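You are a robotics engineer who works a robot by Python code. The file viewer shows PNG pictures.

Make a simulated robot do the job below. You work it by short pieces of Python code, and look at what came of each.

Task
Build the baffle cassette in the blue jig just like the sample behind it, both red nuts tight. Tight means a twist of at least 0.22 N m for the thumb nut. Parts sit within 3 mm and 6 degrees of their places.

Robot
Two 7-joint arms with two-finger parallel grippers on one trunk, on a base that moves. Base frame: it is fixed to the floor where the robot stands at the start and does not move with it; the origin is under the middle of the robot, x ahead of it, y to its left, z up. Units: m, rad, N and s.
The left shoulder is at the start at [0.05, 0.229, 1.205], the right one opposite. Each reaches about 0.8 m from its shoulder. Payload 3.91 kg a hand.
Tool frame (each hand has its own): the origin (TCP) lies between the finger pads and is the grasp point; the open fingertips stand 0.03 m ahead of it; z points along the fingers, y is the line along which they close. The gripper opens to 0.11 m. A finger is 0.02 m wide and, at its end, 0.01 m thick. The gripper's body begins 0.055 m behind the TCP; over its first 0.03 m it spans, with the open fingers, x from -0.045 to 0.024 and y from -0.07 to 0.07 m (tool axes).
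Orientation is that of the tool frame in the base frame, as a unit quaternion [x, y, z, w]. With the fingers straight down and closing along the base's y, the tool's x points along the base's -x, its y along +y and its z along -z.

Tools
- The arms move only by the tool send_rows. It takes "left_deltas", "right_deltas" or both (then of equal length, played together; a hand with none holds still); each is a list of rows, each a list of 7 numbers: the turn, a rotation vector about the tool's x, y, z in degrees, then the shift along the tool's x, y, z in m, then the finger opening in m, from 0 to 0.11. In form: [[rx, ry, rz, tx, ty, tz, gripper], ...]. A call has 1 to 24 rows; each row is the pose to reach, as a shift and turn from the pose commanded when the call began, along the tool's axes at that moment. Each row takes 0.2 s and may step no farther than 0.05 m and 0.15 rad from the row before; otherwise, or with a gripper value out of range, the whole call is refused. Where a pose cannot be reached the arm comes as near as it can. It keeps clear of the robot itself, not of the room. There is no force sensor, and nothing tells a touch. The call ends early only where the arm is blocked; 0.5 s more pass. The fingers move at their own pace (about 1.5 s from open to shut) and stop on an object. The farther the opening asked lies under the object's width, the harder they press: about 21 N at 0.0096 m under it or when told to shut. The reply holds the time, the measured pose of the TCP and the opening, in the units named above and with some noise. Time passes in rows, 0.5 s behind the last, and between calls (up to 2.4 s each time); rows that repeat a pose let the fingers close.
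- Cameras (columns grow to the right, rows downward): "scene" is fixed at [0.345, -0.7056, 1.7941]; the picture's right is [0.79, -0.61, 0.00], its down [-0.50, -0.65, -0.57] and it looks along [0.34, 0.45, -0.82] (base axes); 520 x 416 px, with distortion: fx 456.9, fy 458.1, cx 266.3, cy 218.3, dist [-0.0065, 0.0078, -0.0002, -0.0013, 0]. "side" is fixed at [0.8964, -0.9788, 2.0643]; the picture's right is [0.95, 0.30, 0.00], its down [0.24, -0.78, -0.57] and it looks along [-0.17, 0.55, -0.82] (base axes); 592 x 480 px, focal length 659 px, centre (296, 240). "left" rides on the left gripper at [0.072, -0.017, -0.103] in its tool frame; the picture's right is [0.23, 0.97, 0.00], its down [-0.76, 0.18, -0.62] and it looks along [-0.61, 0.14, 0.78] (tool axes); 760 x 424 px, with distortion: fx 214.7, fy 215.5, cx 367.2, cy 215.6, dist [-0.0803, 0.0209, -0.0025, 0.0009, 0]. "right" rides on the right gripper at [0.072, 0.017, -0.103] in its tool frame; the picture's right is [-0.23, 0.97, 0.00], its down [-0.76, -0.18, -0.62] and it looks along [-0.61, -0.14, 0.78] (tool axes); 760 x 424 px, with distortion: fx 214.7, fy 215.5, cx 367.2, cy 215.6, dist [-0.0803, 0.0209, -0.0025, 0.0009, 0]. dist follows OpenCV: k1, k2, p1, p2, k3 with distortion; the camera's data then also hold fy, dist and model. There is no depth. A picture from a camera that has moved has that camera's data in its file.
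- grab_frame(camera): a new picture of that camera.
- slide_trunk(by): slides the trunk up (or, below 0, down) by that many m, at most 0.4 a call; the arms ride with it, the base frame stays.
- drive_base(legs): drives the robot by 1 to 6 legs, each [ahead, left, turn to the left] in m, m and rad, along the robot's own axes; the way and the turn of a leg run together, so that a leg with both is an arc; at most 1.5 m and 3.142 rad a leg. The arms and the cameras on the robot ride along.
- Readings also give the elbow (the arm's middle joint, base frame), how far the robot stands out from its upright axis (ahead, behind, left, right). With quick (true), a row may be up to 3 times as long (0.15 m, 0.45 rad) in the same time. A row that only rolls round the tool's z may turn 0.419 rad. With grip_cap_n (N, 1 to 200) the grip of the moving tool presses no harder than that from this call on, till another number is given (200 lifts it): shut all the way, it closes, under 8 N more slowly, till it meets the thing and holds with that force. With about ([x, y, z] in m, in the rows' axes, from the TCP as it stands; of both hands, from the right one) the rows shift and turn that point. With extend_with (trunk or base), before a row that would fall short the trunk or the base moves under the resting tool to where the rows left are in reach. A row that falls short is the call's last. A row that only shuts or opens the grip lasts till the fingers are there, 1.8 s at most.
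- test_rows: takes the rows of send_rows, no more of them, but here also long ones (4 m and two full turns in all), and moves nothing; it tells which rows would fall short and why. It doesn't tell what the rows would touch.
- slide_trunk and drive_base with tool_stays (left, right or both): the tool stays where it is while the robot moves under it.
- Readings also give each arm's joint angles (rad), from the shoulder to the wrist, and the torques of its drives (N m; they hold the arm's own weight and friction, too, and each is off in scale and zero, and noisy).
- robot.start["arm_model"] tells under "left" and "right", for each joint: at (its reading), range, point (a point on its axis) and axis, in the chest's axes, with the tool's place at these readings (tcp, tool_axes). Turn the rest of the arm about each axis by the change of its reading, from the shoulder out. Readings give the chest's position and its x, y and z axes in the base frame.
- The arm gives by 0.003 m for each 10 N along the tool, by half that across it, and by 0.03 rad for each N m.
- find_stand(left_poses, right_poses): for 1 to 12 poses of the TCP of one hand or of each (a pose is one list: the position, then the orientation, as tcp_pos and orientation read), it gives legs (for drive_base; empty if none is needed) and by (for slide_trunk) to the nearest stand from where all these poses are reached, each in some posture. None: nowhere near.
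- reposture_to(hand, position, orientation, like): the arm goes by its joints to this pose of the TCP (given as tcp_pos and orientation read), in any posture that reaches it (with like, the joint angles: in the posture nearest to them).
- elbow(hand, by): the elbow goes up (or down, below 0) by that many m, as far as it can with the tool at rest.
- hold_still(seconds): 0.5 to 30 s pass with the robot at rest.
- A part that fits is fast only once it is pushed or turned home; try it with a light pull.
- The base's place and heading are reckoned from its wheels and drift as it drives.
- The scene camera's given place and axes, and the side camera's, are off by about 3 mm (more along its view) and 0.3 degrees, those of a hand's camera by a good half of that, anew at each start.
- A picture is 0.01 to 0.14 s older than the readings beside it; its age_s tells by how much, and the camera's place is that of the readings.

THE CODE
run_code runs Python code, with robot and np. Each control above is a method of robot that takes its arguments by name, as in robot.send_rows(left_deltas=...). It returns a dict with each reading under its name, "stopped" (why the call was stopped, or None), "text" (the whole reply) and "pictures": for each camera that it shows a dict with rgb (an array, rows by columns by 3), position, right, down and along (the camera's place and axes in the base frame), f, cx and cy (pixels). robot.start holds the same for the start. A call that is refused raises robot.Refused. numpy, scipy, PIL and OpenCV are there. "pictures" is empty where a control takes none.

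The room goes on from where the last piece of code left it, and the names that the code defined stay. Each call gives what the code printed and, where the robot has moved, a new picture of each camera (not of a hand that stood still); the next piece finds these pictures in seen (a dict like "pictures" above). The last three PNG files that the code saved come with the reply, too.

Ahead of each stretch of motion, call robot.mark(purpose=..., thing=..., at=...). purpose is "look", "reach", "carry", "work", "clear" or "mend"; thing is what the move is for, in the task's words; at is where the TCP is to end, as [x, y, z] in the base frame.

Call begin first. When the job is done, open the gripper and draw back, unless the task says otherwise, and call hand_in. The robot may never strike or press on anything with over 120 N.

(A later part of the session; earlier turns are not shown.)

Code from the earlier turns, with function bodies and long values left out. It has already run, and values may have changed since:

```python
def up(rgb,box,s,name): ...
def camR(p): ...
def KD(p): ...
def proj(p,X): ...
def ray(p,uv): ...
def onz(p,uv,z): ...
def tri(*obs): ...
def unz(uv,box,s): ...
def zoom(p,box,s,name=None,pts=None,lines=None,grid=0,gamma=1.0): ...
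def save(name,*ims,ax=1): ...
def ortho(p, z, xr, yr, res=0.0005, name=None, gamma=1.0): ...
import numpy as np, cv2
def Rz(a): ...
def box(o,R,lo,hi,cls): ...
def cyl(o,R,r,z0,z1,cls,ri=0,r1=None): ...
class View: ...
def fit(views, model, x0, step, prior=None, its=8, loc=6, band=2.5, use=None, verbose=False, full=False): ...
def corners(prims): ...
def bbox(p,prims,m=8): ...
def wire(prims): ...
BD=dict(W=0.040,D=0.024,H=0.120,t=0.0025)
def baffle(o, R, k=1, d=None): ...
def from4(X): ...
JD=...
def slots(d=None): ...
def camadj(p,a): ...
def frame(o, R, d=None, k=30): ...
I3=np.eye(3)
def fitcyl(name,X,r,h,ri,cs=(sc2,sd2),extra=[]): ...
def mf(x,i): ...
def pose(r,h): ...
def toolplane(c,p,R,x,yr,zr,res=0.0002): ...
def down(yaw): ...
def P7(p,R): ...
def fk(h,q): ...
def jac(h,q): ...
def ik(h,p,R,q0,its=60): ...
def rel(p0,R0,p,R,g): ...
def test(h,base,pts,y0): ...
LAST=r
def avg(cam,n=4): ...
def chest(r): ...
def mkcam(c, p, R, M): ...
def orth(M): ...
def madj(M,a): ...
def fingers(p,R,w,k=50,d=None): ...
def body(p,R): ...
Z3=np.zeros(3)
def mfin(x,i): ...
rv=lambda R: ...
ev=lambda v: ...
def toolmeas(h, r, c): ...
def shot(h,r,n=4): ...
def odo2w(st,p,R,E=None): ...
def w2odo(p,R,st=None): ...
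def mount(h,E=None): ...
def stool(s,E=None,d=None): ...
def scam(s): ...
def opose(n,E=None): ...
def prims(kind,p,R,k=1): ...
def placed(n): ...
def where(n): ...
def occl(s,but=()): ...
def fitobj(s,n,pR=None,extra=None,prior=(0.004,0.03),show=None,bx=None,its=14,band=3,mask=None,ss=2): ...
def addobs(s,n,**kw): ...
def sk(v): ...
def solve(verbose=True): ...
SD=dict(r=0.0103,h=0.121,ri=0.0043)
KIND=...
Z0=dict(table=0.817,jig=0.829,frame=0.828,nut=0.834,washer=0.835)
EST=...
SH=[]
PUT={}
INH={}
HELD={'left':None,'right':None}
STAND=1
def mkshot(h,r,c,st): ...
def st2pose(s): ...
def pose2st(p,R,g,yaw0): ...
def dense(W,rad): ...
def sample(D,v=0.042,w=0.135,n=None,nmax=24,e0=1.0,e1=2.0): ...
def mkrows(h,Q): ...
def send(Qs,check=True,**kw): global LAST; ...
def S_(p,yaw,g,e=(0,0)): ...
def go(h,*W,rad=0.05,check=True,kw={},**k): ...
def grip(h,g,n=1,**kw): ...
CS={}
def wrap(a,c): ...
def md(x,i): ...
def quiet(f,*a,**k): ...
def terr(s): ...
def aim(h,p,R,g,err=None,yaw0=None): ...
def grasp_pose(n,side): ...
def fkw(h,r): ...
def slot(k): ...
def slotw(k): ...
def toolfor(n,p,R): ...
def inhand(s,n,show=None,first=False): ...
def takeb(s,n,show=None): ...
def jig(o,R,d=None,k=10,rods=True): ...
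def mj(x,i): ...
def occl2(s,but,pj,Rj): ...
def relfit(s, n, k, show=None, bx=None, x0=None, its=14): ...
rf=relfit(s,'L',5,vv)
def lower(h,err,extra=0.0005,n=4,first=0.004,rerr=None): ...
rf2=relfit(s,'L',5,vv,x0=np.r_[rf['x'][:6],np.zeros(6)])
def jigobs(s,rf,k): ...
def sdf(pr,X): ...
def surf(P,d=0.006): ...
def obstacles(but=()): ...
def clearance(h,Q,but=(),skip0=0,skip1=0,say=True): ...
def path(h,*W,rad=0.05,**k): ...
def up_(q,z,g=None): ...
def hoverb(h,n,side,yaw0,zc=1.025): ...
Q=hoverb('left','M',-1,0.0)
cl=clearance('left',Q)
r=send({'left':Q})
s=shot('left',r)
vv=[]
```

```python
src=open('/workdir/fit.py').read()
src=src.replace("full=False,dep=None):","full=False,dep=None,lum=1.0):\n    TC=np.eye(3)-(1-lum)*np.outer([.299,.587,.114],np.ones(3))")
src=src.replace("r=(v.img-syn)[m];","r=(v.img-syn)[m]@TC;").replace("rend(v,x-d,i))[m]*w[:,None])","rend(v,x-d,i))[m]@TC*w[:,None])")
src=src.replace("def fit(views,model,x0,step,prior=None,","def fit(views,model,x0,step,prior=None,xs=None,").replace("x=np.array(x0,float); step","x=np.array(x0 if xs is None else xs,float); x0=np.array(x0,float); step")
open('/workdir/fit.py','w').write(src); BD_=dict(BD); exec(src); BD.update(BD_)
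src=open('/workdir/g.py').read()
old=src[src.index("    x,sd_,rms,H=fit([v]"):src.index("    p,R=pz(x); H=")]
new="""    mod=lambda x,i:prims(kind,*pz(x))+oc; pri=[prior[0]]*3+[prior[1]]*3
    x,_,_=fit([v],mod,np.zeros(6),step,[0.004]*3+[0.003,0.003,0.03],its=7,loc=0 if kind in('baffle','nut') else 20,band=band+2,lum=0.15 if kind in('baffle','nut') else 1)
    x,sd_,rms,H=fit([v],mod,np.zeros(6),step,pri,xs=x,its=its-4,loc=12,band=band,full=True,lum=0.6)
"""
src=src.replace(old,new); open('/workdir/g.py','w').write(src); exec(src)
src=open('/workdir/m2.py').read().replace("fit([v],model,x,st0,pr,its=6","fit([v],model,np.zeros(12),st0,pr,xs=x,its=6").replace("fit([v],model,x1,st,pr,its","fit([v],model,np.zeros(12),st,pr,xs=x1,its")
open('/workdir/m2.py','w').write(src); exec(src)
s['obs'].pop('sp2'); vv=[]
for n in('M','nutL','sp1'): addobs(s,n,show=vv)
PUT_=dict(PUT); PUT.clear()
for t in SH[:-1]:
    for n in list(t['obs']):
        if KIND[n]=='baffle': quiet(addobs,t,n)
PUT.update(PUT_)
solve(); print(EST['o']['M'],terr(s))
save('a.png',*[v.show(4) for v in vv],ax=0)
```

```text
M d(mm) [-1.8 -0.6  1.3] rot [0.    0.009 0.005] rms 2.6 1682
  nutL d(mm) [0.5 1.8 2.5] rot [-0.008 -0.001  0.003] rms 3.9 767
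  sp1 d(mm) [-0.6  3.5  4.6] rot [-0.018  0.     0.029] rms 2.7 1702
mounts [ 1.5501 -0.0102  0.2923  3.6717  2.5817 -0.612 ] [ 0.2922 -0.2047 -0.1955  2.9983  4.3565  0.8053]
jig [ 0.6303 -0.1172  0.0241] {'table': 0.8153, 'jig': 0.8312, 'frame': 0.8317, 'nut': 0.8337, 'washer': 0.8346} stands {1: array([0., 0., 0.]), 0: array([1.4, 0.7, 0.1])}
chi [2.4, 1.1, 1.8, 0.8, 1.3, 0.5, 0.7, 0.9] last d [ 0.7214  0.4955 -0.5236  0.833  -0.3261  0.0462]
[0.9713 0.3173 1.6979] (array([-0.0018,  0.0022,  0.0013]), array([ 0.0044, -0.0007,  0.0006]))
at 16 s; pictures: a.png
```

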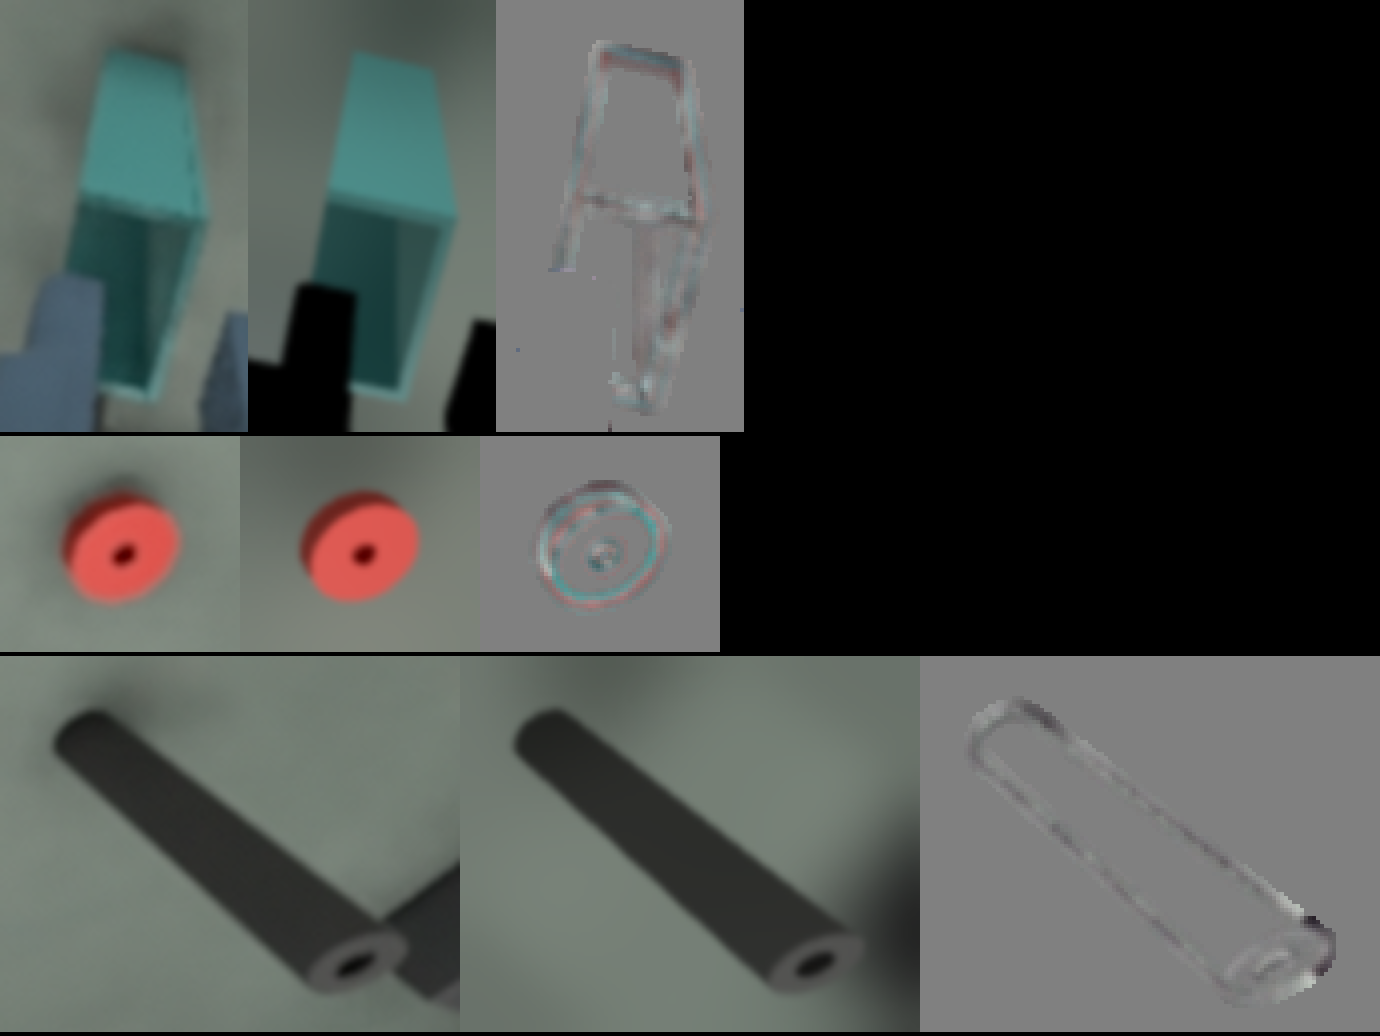

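```python
def pickb(h,n,side,s):
    e=terr(s); p,R=grasp_pose(n,side)
    q=aim(h,p,R,0.02,(e[0],e[1]*[0,0,0.5])); q[4:6]=CS[h][4:6]
    assert np.linalg.norm(q[:2]-CS[h][:2])<0.008 and abs(q[3]-CS[h][3])<0.12,(q,CS[h])
    c=CS[h]; Q=np.array([up_(q,c[2]+(q[2]-c[2])*f) for f in(0.25,0.65,0.92,1)])
    send({h:Q}); r=grip(h,0.0); assert 0.0008<r[h+'_gripper_width']<0.004
    t=shot(h,r); vv=[]; takeb(t,n,vv); return t,vv
def carryb(h,n,k,zc,yaw0,off=np.zeros(3),mid=None,rad=None):
    ps,Rs=slotw(k); p,R=toolfor(n,ps+[0,0,0.021]+off,Rs); q=aim(h,p,R,0.0,yaw0=yaw0); c=CS[h]
    assert np.linalg.norm(p[:2]-ps[:2])<0.008 and abs(q[3]-yaw0)<0.2
    W=[up_(c,zc)]+(mid(c,q) if mid else [])+[up_(q,zc),q]
    return path(h,*W,rad=rad or [(0.04,0.05)]+[0.08]*(len(W)-3)+[(0.04,0.02)],e1=3)
s,vv=pickb('left','M',-1,s)
save('a.png',vv[0].show(4))
Q=carryb('left','M',6,1.125,-1.55,off=np.array([-0.0005,0.001,0]),rad=[(0.07,0.08),(0.035,0.02)]); cl=clearance('left',Q,skip0=1)
print(Q[-1])
```

```text
left t 17.4 n 4 at [0.9725 0.316  0.9412] err mm [-0.7  0.9  0.2] mrad [ 4. -2. -7.] w 0.0202 q [1.539, 0.485, -1.836, 0.719, -1.379, 1.367, 0.337] tq [16.4, 0.67, 4.05, -1.04, -0.16, -0.04, 0.06] chest z 1.2017
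left t 18.2 n 1 at [0.9726 0.3159 0.9412] err mm [-0.6  0.8  0.2] mrad [4. 2. 5.] w 0.0022 q [1.539, 0.485, -1.838, 0.719, -1.379, 1.367, 0.347] tq [16.26, 0.72, 3.94, -1.03, -0.08, 0.04, 0.03] chest z 1.2017
  in hand M [ -1.   -0.2 125. ] up [ 0.0053 -0.0016 -1.    ] n [-0.005 -1.     0.002] rms 2.5 moved [ 0.  -0.2  1.7]
  clearance [('L', 4.6, 18.5), ('jig', 8.0, 22.0), ('table', 13.3, 1.0), ('rods', 19.1, 17.5), ('sp2', 35.0, 4.25)] rows 22
[ 0.6051  0.0517  0.9772 -1.5515 -0.0052 -0.0017  0.    ]
at 18 s; pictures: scene, left, side, a.png
```

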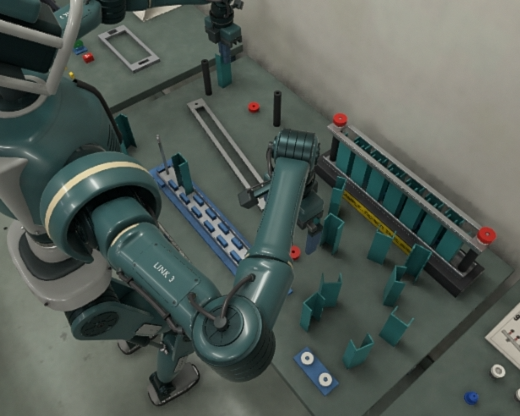

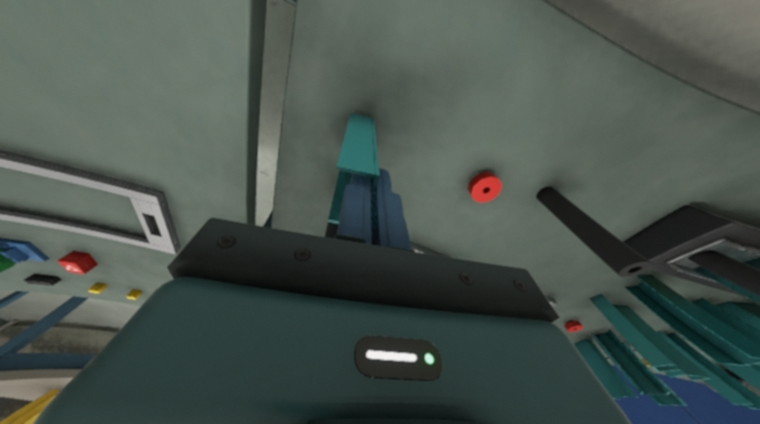

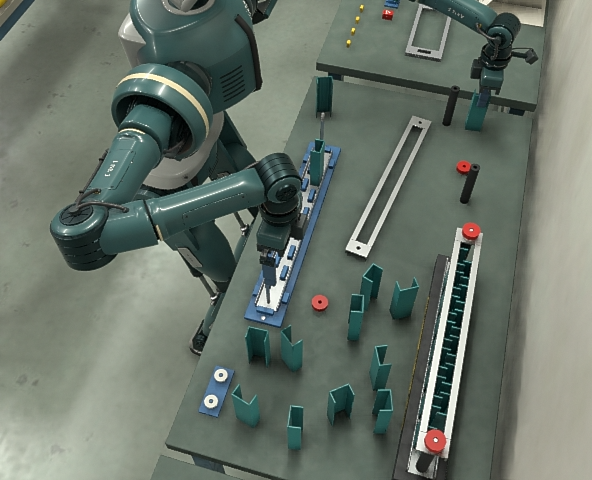

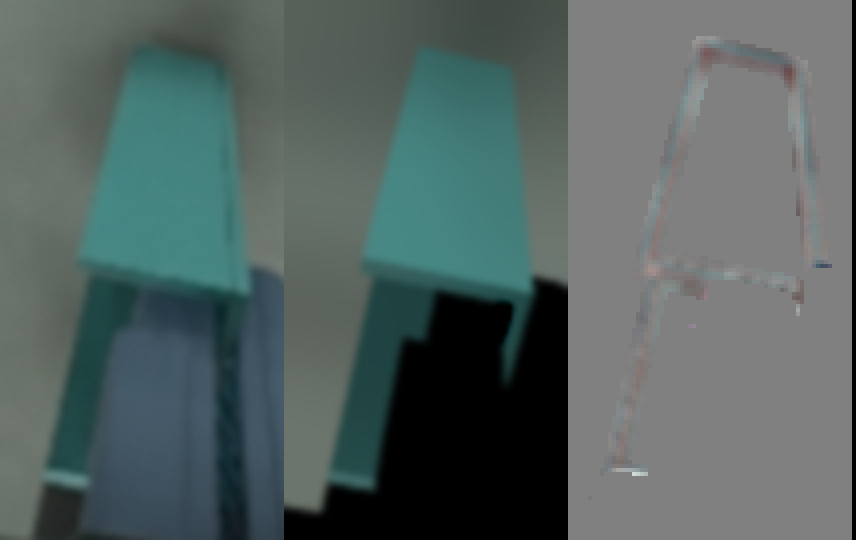

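```python
def along(dx):
    def mid(c,q):
        w=q.copy(); w[:2]+=dx*np.array([np.cos(0.024),np.sin(0.024)]); w[2]=mid.z; return [w]
    return mid
m=along(0.11); m.z=1.105
Q=carryb('left','M',6,1.105,-1.55,off=np.array([-0.0005,0.001,0]),mid=m,rad=[(0.06,0.06),(0.12,0.055),(0.025,0.02)]); cl=clearance('left',Q,skip0=1)
assert min(v[0] for v in cl.values())>0.005 and len(Q)<=24
robot.mark(purpose='carry',thing='baffle',at=[float(v) for v in Q[-1][:3]-[0,0,0.021]])
r=send({'left':Q}); s=shot('left',r); vv=[]; rf=relfit(s,'M',6,vv); jigobs(s,rf,6)
save('a.png',vv[0].show(3))
```

```text
clearance [('L', 5.8, 19.5), ('jig', 8.0, 23.0), ('table', 13.4, 1.0), ('rods', 24.0, 18.5), ('sp2', 32.7, 4.25)] rows 23
left t 23.2 n 23 at [0.6041 0.0516 0.977 ] err mm [-1.  -0.1 -0.2] mrad [-0. -4.  0.] w 0.0022 q [1.749, 0.382, -1.874, 2.347, -1.621, 1.283, 0.396] tq [10.21, 1.36, 5.08, 0.58, -0.12, 0.04, 0.08] chest z 1.2059
  jig seen off by [ 1.1  0.6 -4. ] mm [ 1.   0.6 -0.4] mrad; sd [0.03 0.03 0.09] rms [6.94]
  in hand [ -0.4  -0.  125.1] shift [ 0.2  0.1  0.1 -1.2  3.1 -3.1] | part minus place: mm [-1.8  1.5 24.7] mrad [-3.8 -0.7  3.4]
at 23 s; pictures: scene, left, side, a.png
```

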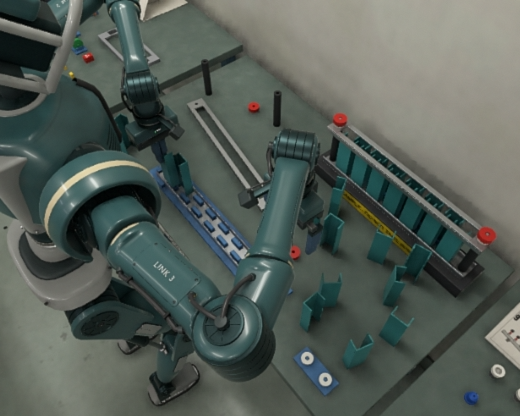

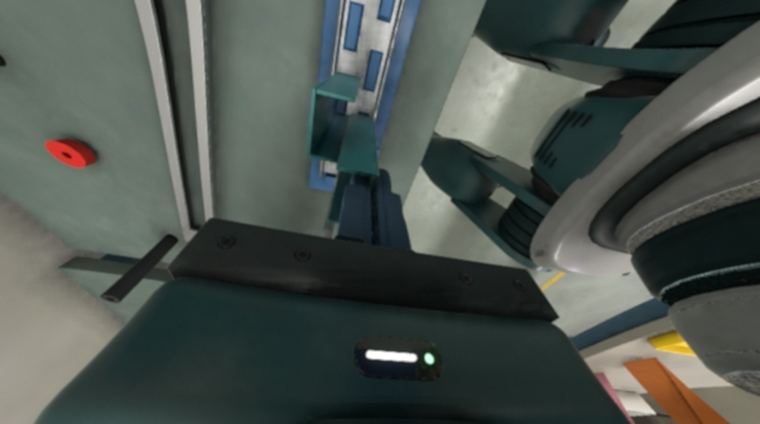

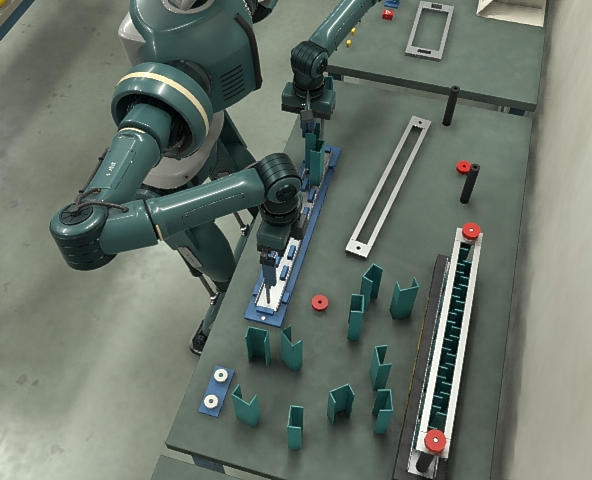

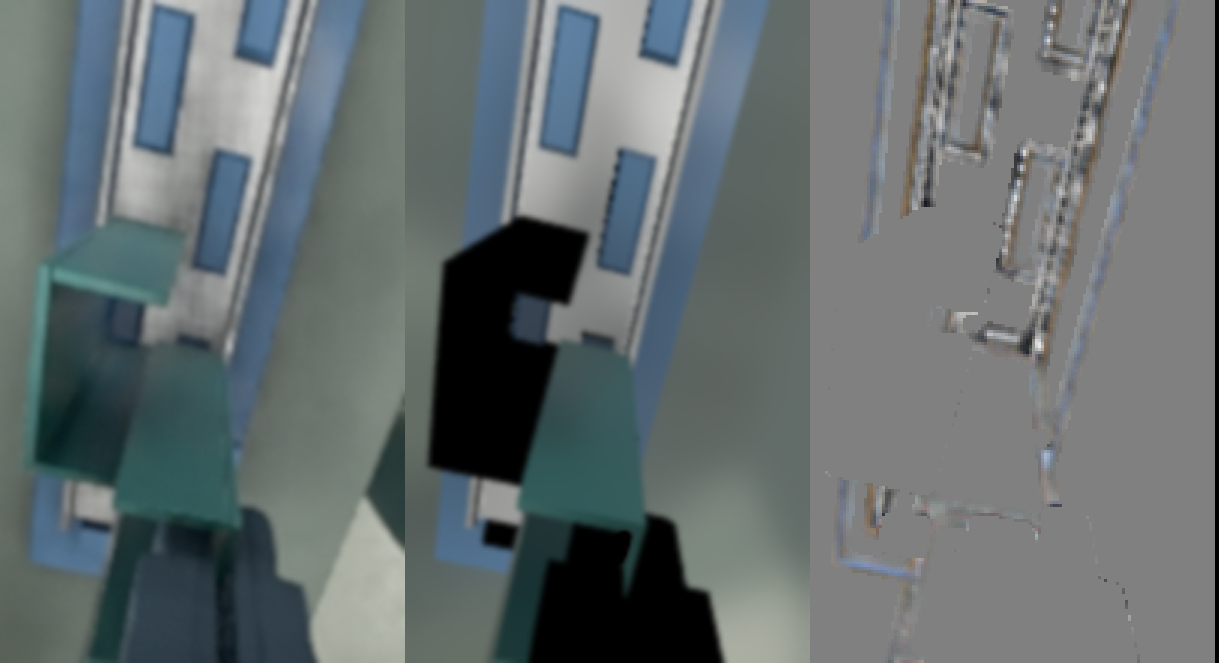

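```python
src=open('/workdir/m2.py').read()
src=src.replace("def relfit(s,n,k,show=None,bx=None,x0=None,its=14):","def relfit(s,n,k,show=None,bx=None,x0=None,its=14,zj=0.8303,freez=False,use=None):")
src=src.replace("pj,Rj=opose('jig'); a,b=slot(k) if np.isscalar(k) else k; ps=pj+Rj@a","pj,Rj=opose('jig'); pj[2]=zj; a,b=slot(k) if np.isscalar(k) else k; ps=pj+Rj@a")
src=src.replace("    if not n: st[6:]=0\n","    if not n: st[6:]=0\n    st[3:5]=0\n    if not freez: st[2]=0\n").replace("its=its-6,loc=10,band=3)","its=its-6,loc=10,band=3 if use is None else 2,use=use,lum=0.5)")
open('/workdir/m2.py','w').write(src); exec(src)
LOC=[18,19,20,21,22,26,27,28,29]; BAF=list(range(60,68))
vv=[]
a=relfit(s,'M',6,vv); b=relfit(s,'M',6,vv,use=LOC+BAF); c=relfit(s,'M',6,vv,use=LOC+BAF,freez=True)
save('a.png',vv[1].show(3))
```

```text
jig seen off by [1.  0.6 0. ] mm [0.  0.  0.5] mrad; sd [0.03 0.03 0.  ] rms [4.]
  in hand [ -0.5  -0.  125. ] shift [ 0.2  0.1  0.1 -1.3  2.5 -3.4] | part minus place: mm [-1.8  1.5 21.7] mrad [-3.3 -0.6  2.7]
  jig seen off by [1.2 0.7 0. ] mm [ 0.   0.  -1.3] mrad; sd [0.04 0.03 0.  ] rms [3.7]
  in hand [ -0.5   0.  125.1] shift [ 0.2  0.1  0.1 -1.7  2.5 -3.5] | part minus place: mm [-2.   1.4 21.6] mrad [-3.3 -0.2  4.7]
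  jig seen off by [ 1.2  0.7 -1. ] mm [ 0.   0.  -1.6] mrad; sd [0.04 0.03 0.13] rms [3.54]
  in hand [ -0.6  -0.  125. ] shift [ 0.2  0.1  0.1 -1.5  2.  -3. ] | part minus place: mm [-2.   1.5 22.7] mrad [-2.8 -0.4  4.5]
at 23 s; pictures: a.png
```

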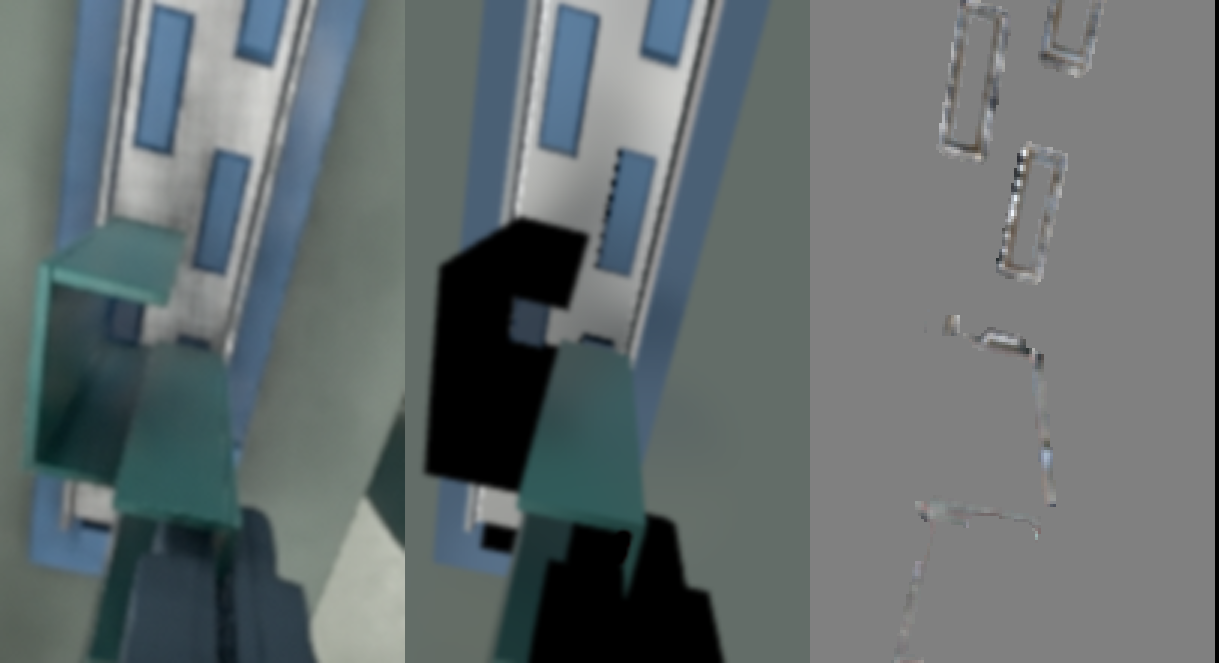

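```python
rf=b; jigobs(s,rf,6); INH['M']=rf['inh']
r=lower('left',(a['err']+b['err'])/2,extra=0.001)
s=shot('left',r); vv=[]; rf2=relfit(s,'M',6,vv,x0=np.r_[rf['x'][:6],np.zeros(6)],use=LOC+BAF); jigobs(s,rf2,6)
save('a.png',vv[0].show(3))
```

```text
left t 24.4 n 4 at [0.6043 0.0511 0.9568] err mm [-2.6  0.8  2.3] mrad [-0. -4.  0.] w 0.0022 q [1.702, 0.365, -1.92, 2.323, -1.696, 1.262, 0.403] tq [9.31, 0.62, 4.82, 0.1, -0.1, 0.07, -0.01] chest z 1.2059
  jig seen off by [0.6 0.6 0. ] mm [ 0.  0. -3.] mrad; sd [0.05 0.03 0.  ] rms [3.85]
  in hand [ -0.4   0.  125.1] shift [ 0.  -0.1  0.  -0.7  0.5 -0.2] | part minus place: mm [-0.1 -0.6  0.1] mrad [-4.9 -0.1  6.9]
at 24 s; pictures: scene, left, side, a.png
```

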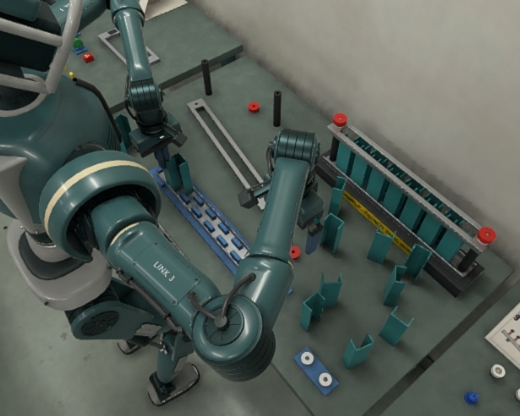

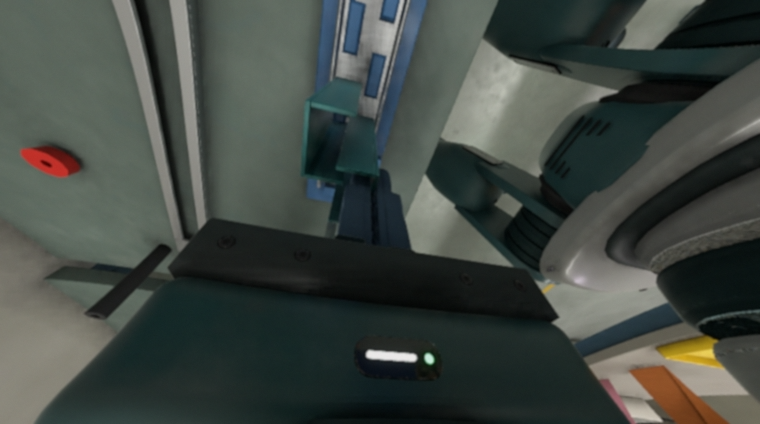

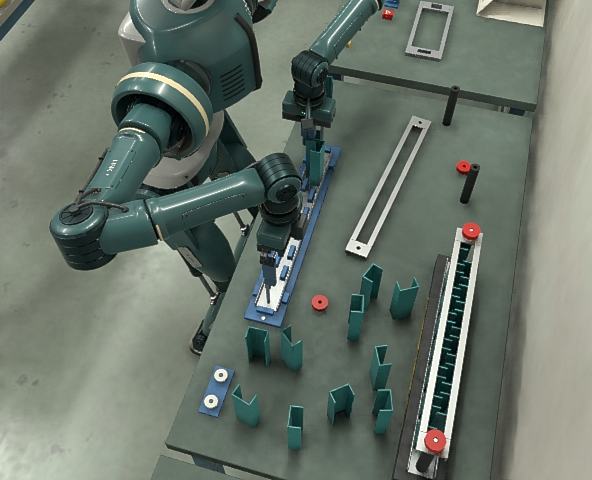

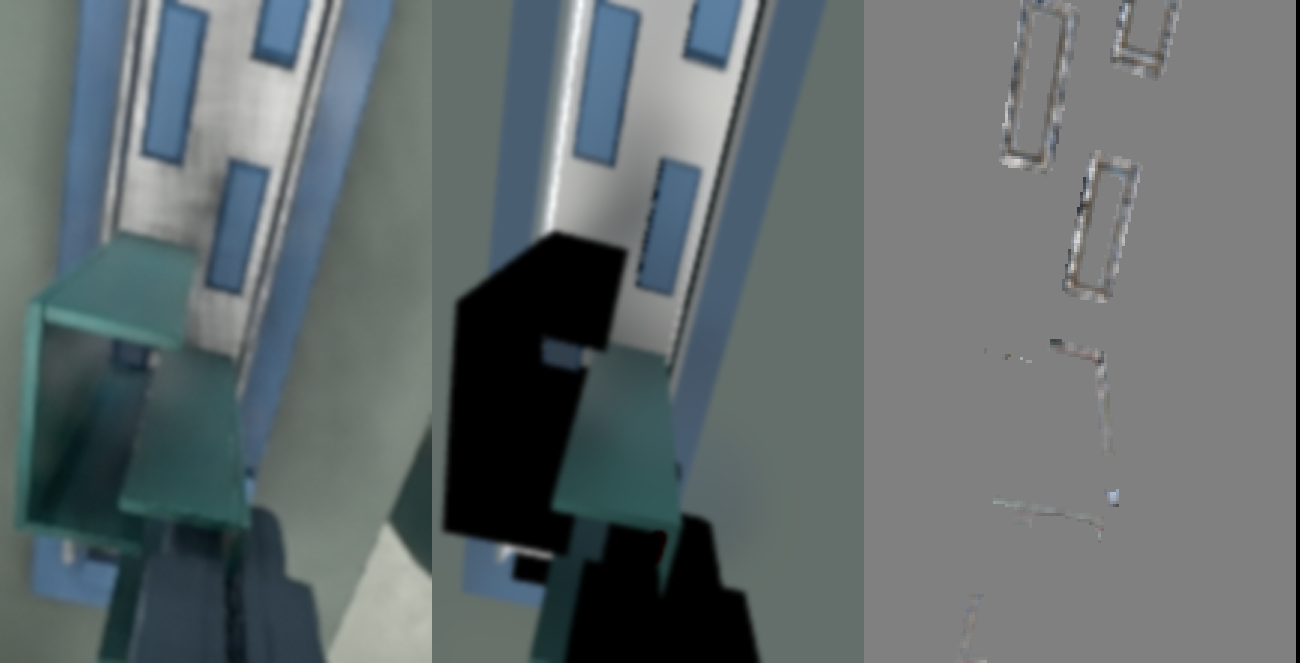

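```python
robot.mark(purpose='clear',thing='baffle',at=[0.606,0.051,1.02])
r=grip('left',0.010); PUT['M']=slot(6); HELD['left']=None
solve(False)
def hovers(h,n,yaw,e=(0,0),zc=1.025,dz=0.048,g=0.042):
    p=opose(n)[0]+[0,0,SD['h']+dz]; q=aim(h,p,ev([e[0],e[1],0])@down(yaw),g,yaw0=yaw); c=CS[h]
    return path(h,up_(c,zc),up_(q,zc),q,rad=[(0.025,0.06),(0.06,0.025)],e1=2.5)
Q=hovers('left','sp2',-1.55); cl=clearance('left',Q); assert min(v[0] for v in cl.values())>0.002
robot.mark(purpose='reach',thing='spacer',at=[float(v) for v in Q[-1][:3]-[0,0,0.055]])
r=send({'left':Q}); s=shot('left',r); vv=[]
for n in('sp2','nutL','sp1'): addobs(s,n,show=vv)
solve(); print(EST['o']['sp2'],terr(s))
save('a.png',vv[0].show(6))
```

```text
left t 25.0 n 1 at [0.6044 0.0511 0.9567] err mm [-2.5  0.8  2.2] mrad [-0. -4.  0.] w 0.0099 q [1.702, 0.363, -1.92, 2.321, -1.695, 1.262, 0.403] tq [9.88, 0.24, 4.94, 0.72, -0.15, 0.03, 0.07] chest z 1.2059
  clearance [('L', 0.8, 0.0), ('M', 2.3, 1.5), ('rods', 14.9, 3.5), ('sp2', 20.9, 14.0), ('jig', 80.5, 0.0)] rows 14
Traceback (most recent call last):
  File "code37", line 8, in <module>
    Q=hovers('left','sp2',-1.55); cl=clearance('left',Q); assert min(v[0] for v in cl.values())>0.002
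                                                                 ^^^^^^^^^^^^^^^^^^^^^^^^^^^^^^^^^^^^
AssertionError
at 25 s; pictures: scene, left, side
```

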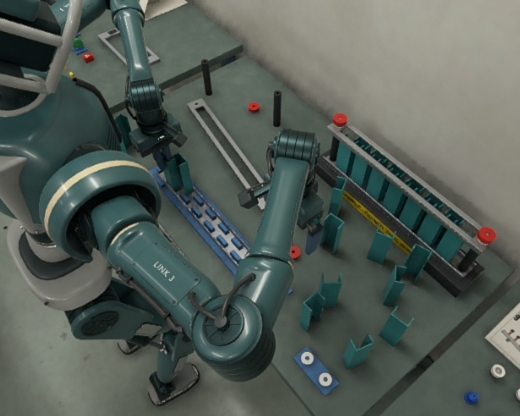

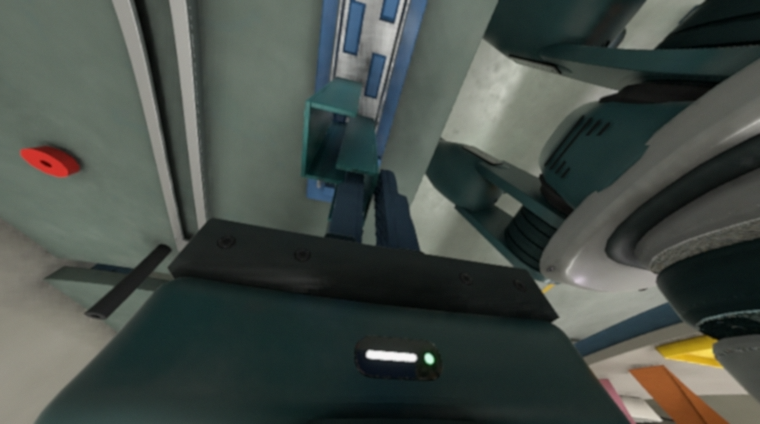

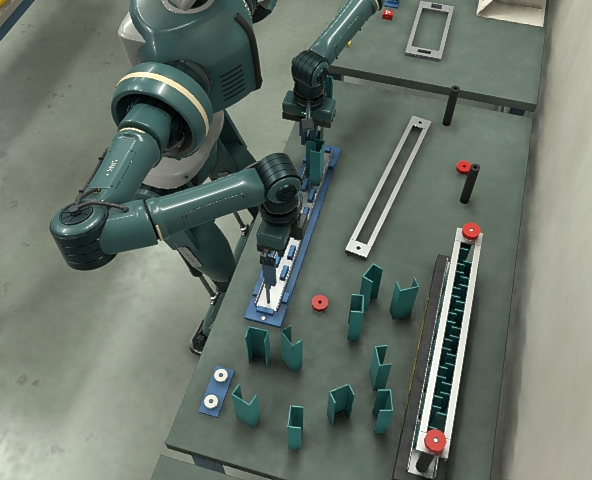

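```python
Q=hovers('left','sp2',-1.55,zc=1.03); cl=clearance('left',Q,skip0=2); assert min(v[0] for v in cl.values())>0.005
robot.mark(purpose='reach',thing='spacer',at=[float(v) for v in Q[-1][:3]-[0,0,0.055]])
r=send({'left':Q}); s=shot('left',r); vv=[]
for n in('sp2','nutL','sp1'): addobs(s,n,show=vv)
solve(); print(EST['o']['sp2'],terr(s))
save('a.png',vv[0].show(6))
```

```text
clearance [('M', 16.5, 2.0), ('L', 16.6, 2.0), ('rods', 19.4, 3.75), ('sp2', 20.9, 14.0), ('next bench', 102.4, 14.0)] rows 14
left t 28.2 n 14 at [0.904  0.3223 0.9844] err mm [ 0.5 -0.2  0.1] mrad [-3.  3. -1.] w 0.0423 q [1.679, 0.787, -1.85, 1.274, -1.435, 1.401, -1.091] tq [13.98, -0.26, 5.75, -0.48, -0.17, -0.05, 0.09] chest z 1.2041
  sp2 d(mm) [ 0.9 -3.4  5.8] rot [0.003 0.003 0.032] rms 1.6 1386
Traceback (most recent call last):
  File "code38", line 5, in <module>
    for n in('sp2','nutL','sp1'): addobs(s,n,show=vv)
                                  ~~~~~~^^^^^^^^^^^^^
ValueError: need at least one array to stack
at 28 s; pictures: scene, left, side
```

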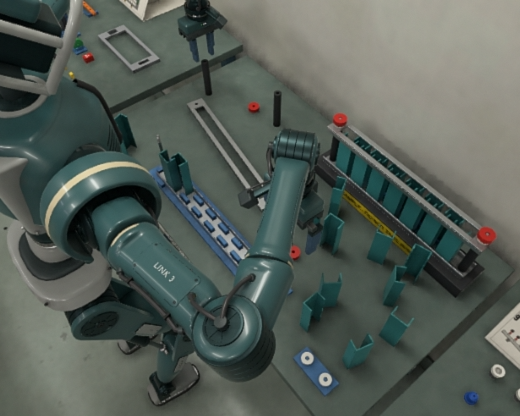

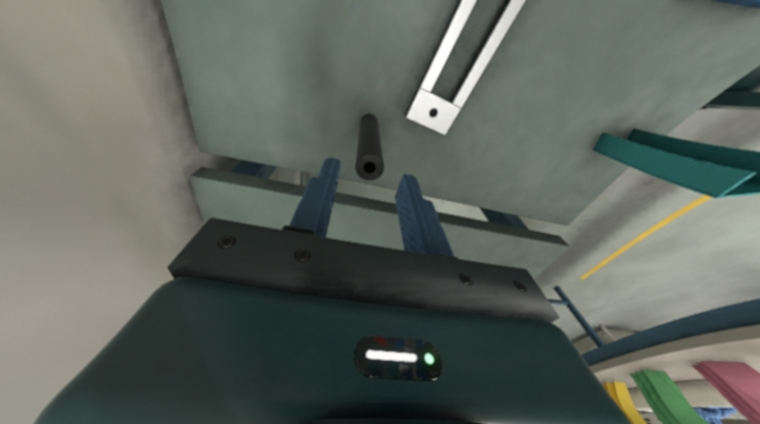

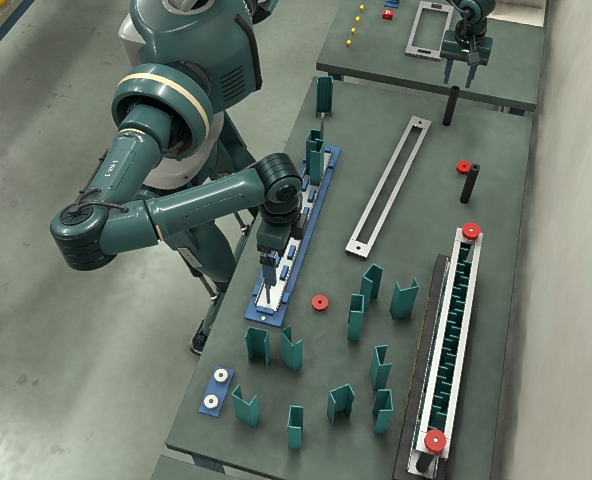

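```python
use_=[(t,n) for t in SH for n in('sp1','sp2') if n in t['obs'] and np.linalg.norm(t['obs'][n]['p'])<0.36]
print([(SH.index(t) if False else i,n,round(np.linalg.norm(t['obs'][n]['p']),3)) for i,(t,n) in enumerate(use_)])
use_=[u for u in use_ if u[0]['obs'][u[1]]['npx']>1000]+[(SH[-3],'sp2')]
cams=[scam(t) for t,n in use_]; ocs=[fingers(*stool(t),t['w'],k=-1)+body(*stool(t)) for t,n in use_]
def ms(x,i):
    n=use_[i][1]; p=np.r_[x[4+2*i:6+2*i],x[3]]; return [cyl(p,I3,x[0],0,x[1],[1,2,3],x[2])]+ocs[i]
x0=np.r_[.0107,.121,.0043,0.8155,np.ravel([EST['o'][n][:2] for t,n in use_])]
vs=[View(c,bbox(c,ms(x0,i)[:1],10),3,0.9) for i,c in enumerate(cams)]
x,s_,r_=fit(vs,ms,x0,np.r_[.0002,.0005,.0002,0,[.0004]*(2*len(use_))],its=20,loc=12,band=4,dep=lambda i,j:j<4 or (j-4)//2==i)
print(x,r_); xs_=x
save('a.png',*[v.show(4) for v in vs],ax=0)
zoom(s['c'],(345,105,465,190),10,'b.png',gamma=0.7)
```

```text
[(0, 'sp2', np.float64(0.341)), (1, 'sp2', np.float64(0.306)), (2, 'sp1', np.float64(0.341)), (3, 'sp2', np.float64(0.215))]
Traceback (most recent call last):
  File "code39", line 10, in <module>
    x,s_,r_=fit(vs,ms,x0,np.r_[.0002,.0005,.0002,0,[.0004]*(2*len(use_))],its=20,loc=12,band=4,dep=lambda i,j:j<4 or (j-4)//2==i)
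            ~~~^^^^^^^^^^^^^^^^^^^^^^^^^^^^^^^^^^^^^^^^^^^^^^^^^^^^^^^^^^^^^^^^^^^^^^^^^^^^^^^^^^^^^^^^^^^^^^^^^^^^^^^^^^^^^^^^^^
ValueError: need at least one array to stack
at 28 s; pictures: none, as the robot has not moved
```

```python
use_=use_[:-1]; print(len(use_))
cams=[scam(t) for t,n in use_]; ocs=[fingers(*stool(t),t['w'],k=-1)+body(*stool(t)) for t,n in use_]
x0=np.r_[.0107,.121,.0043,0.8155,np.ravel([EST['o'][n][:2] for t,n in use_])]; x0[-1]-=0.002
vs=[View(c,bbox(c,ms(x0,i)[:1],10),3,0.9) for i,c in enumerate(cams)]
x,s_,r_=fit(vs,ms,x0,np.r_[.0002,.0005,.0002,0,[.0004]*(2*len(use_))],its=20,loc=12,band=4,dep=lambda i,j:j<4 or (j-4)//2==i)
print(x,r_); xs_=x
save('a.png',*[v.show(4) for v in vs],ax=0)
zoom(s['c'],(345,85,465,190),10,'b.png',gamma=0.9)
```

```text
2
[0.0106 0.1214 0.0046 0.8155 0.9891 0.0791 0.9038 0.3213] [4.86 2.89]
at 28 s; pictures: a.png, b.png
```

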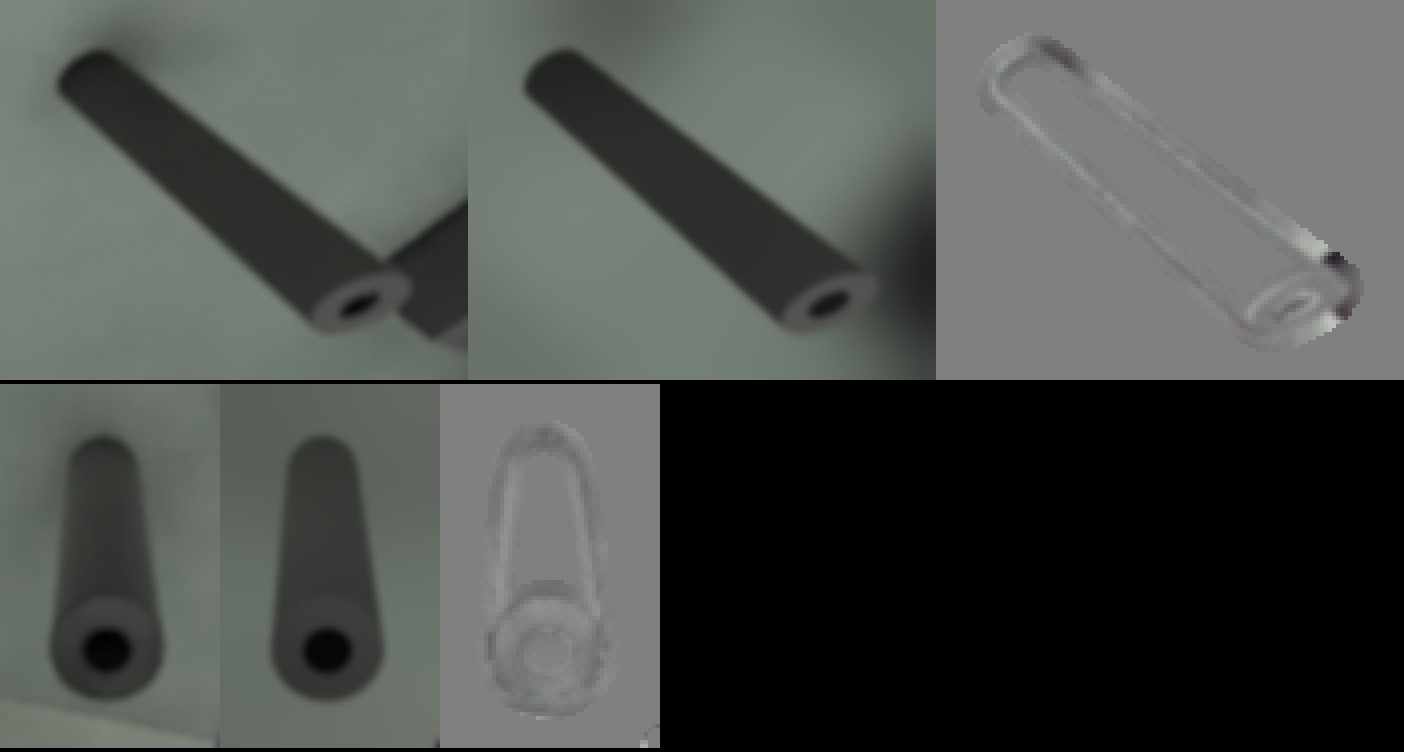

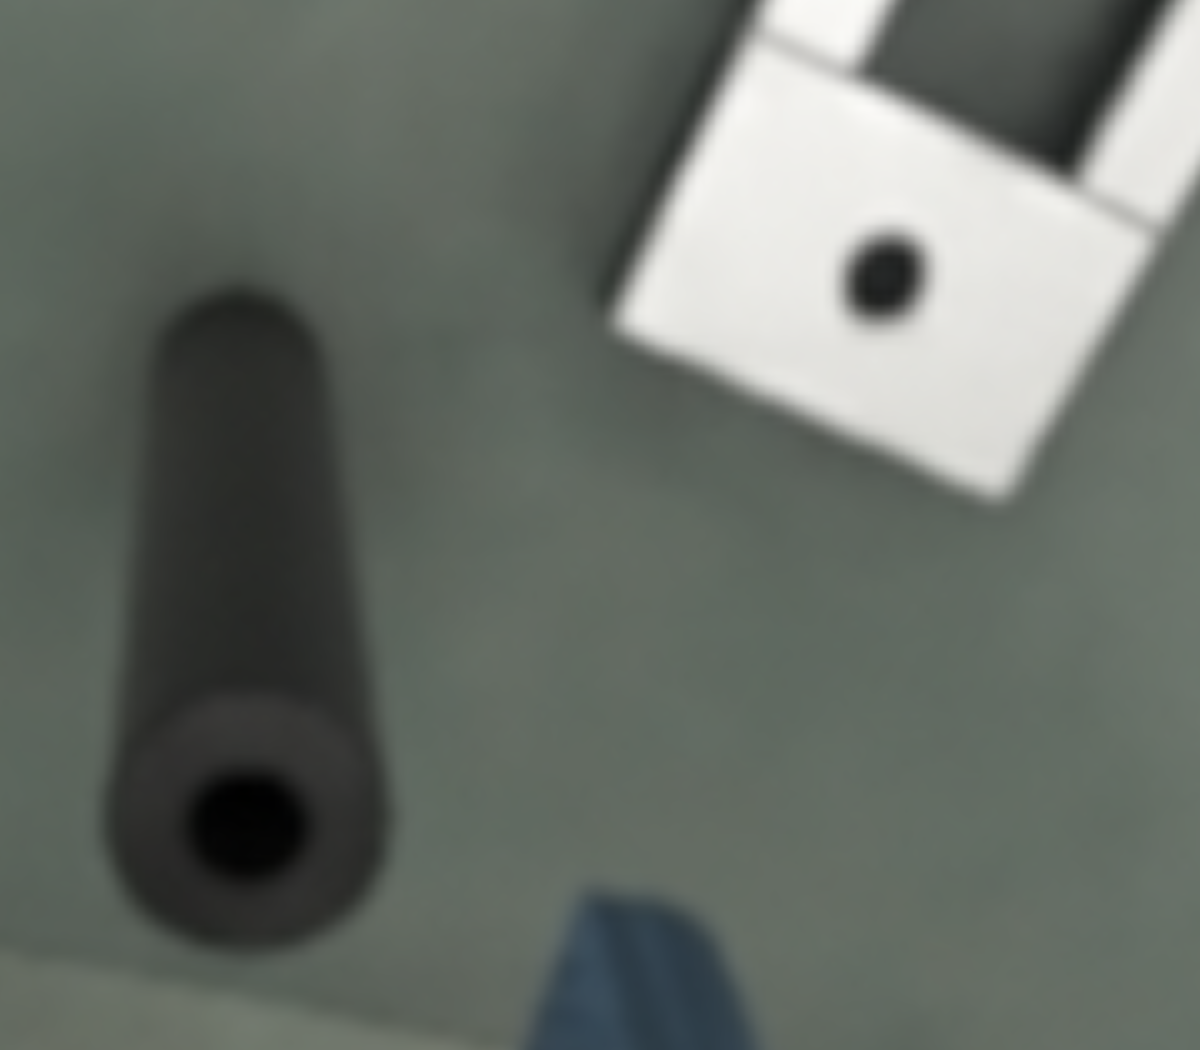

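```python
SD.update(r=0.0106,h=0.1214,ri=0.0046)
for t in SH:
    for n in list(t['obs']):
        if KIND[n]=='spacer': quiet(addobs,t,n)
addobs(s,'frame'); solve(); print(EST['o']['sp2'],terr(s))
def picks(h,n,s,depth=0.004):
    e=terr(s); c=CS[h]; p=opose(n)[0]+[0,0,SD['h']-depth]
    q=aim(h,p,st2pose(c)[1],c[6],(e[0],Z3)); q[3:6]=c[3:6]
    assert np.linalg.norm(q[:2]-c[:2])<0.008
    send({h:np.array([up_(q,c[2]+(q[2]-c[2])*f) for f in(0.25,0.65,0.92,1)])})
    t0=shot(h,LAST); addobs(t0,n)
    r=grip(h,0.0); assert 0.016<r[h+'_gripper_width']<0.023
    t=shot(h,r); vv=[]; p,R=stool(t); a,b=inhand(t,n,vv,True); print('  prior',(opose(n)[0]-p)@R*1000)
    return t,vv,(a,b)
s,vv,ab=picks('left','sp2',s)
save('a.png',vv[0].show(6))
```

```text
frame d(mm) [-0.3 -2.6 -2.6] rot [-0.     0.026 -0.002] rms 5.7 4091
mounts [1.3258 0.2355 0.1996 4.4082 3.2044 0.1344] [ 0.3468 -0.0904 -0.1156  3.2792  4.7305  1.7743]
jig [ 0.6303 -0.1169  0.0224] {'table': 0.8153, 'jig': 0.8309, 'frame': 0.8315, 'nut': 0.8335, 'washer': 0.8346} stands {1: array([0., 0., 0.]), 0: array([ 1.5,  1.2, -0.4])}
chi [2.4, 1.1, 1.8, 0.8, 1.1, 0.6, 0.7, 0.7, 0.7, 0.5, 2.9] last d [-0.5187  0.7244  0.5771  0.2673 -3.1493 -0.2608]
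[ 0.9036  0.3222 -0.0001] (array([-0.0003,  0.0024, -0.0001]), array([-0.0016, -0.0003, -0.0029]))
left t 29.5 n 4 at [0.9031 0.3204 0.9323] err mm [-0.7  0.5 -0.5] mrad [-3.  3. -1.] w 0.0423 q [1.581, 0.763, -1.862, 1.243, -1.468, 1.306, -1.091] tq [13.83, 1.02, 5.83, -0.7, -0.12, -0.07, -0.01] chest z 1.2041
  sp2 d(mm) [-0.5 -1.1  2.8] rot [ 0.     0.001 -0.006] rms 3.2 2001
left t 30.2 n 1 at [0.9031 0.3206 0.9321] err mm [-0.7  0.7 -0.7] mrad [-3. -0. -1.] w 0.0203 q [1.581, 0.764, -1.862, 1.243, -1.468, 1.306, -1.091] tq [14.14, 0.55, 5.82, -0.5, -0.08, 0.01, 0.05] chest z 1.2041
  in hand sp2 [  0.2   0.1 117.8] up [-0.0082  0.0004 -1.    ] n [ 0.021 -1.    -0.001] rms 1.5 moved [-0.6 -0.1  1.1]
  prior [ -0.5309  -0.4946 118.853 ]
at 30 s; pictures: scene, left, side, a.png
```

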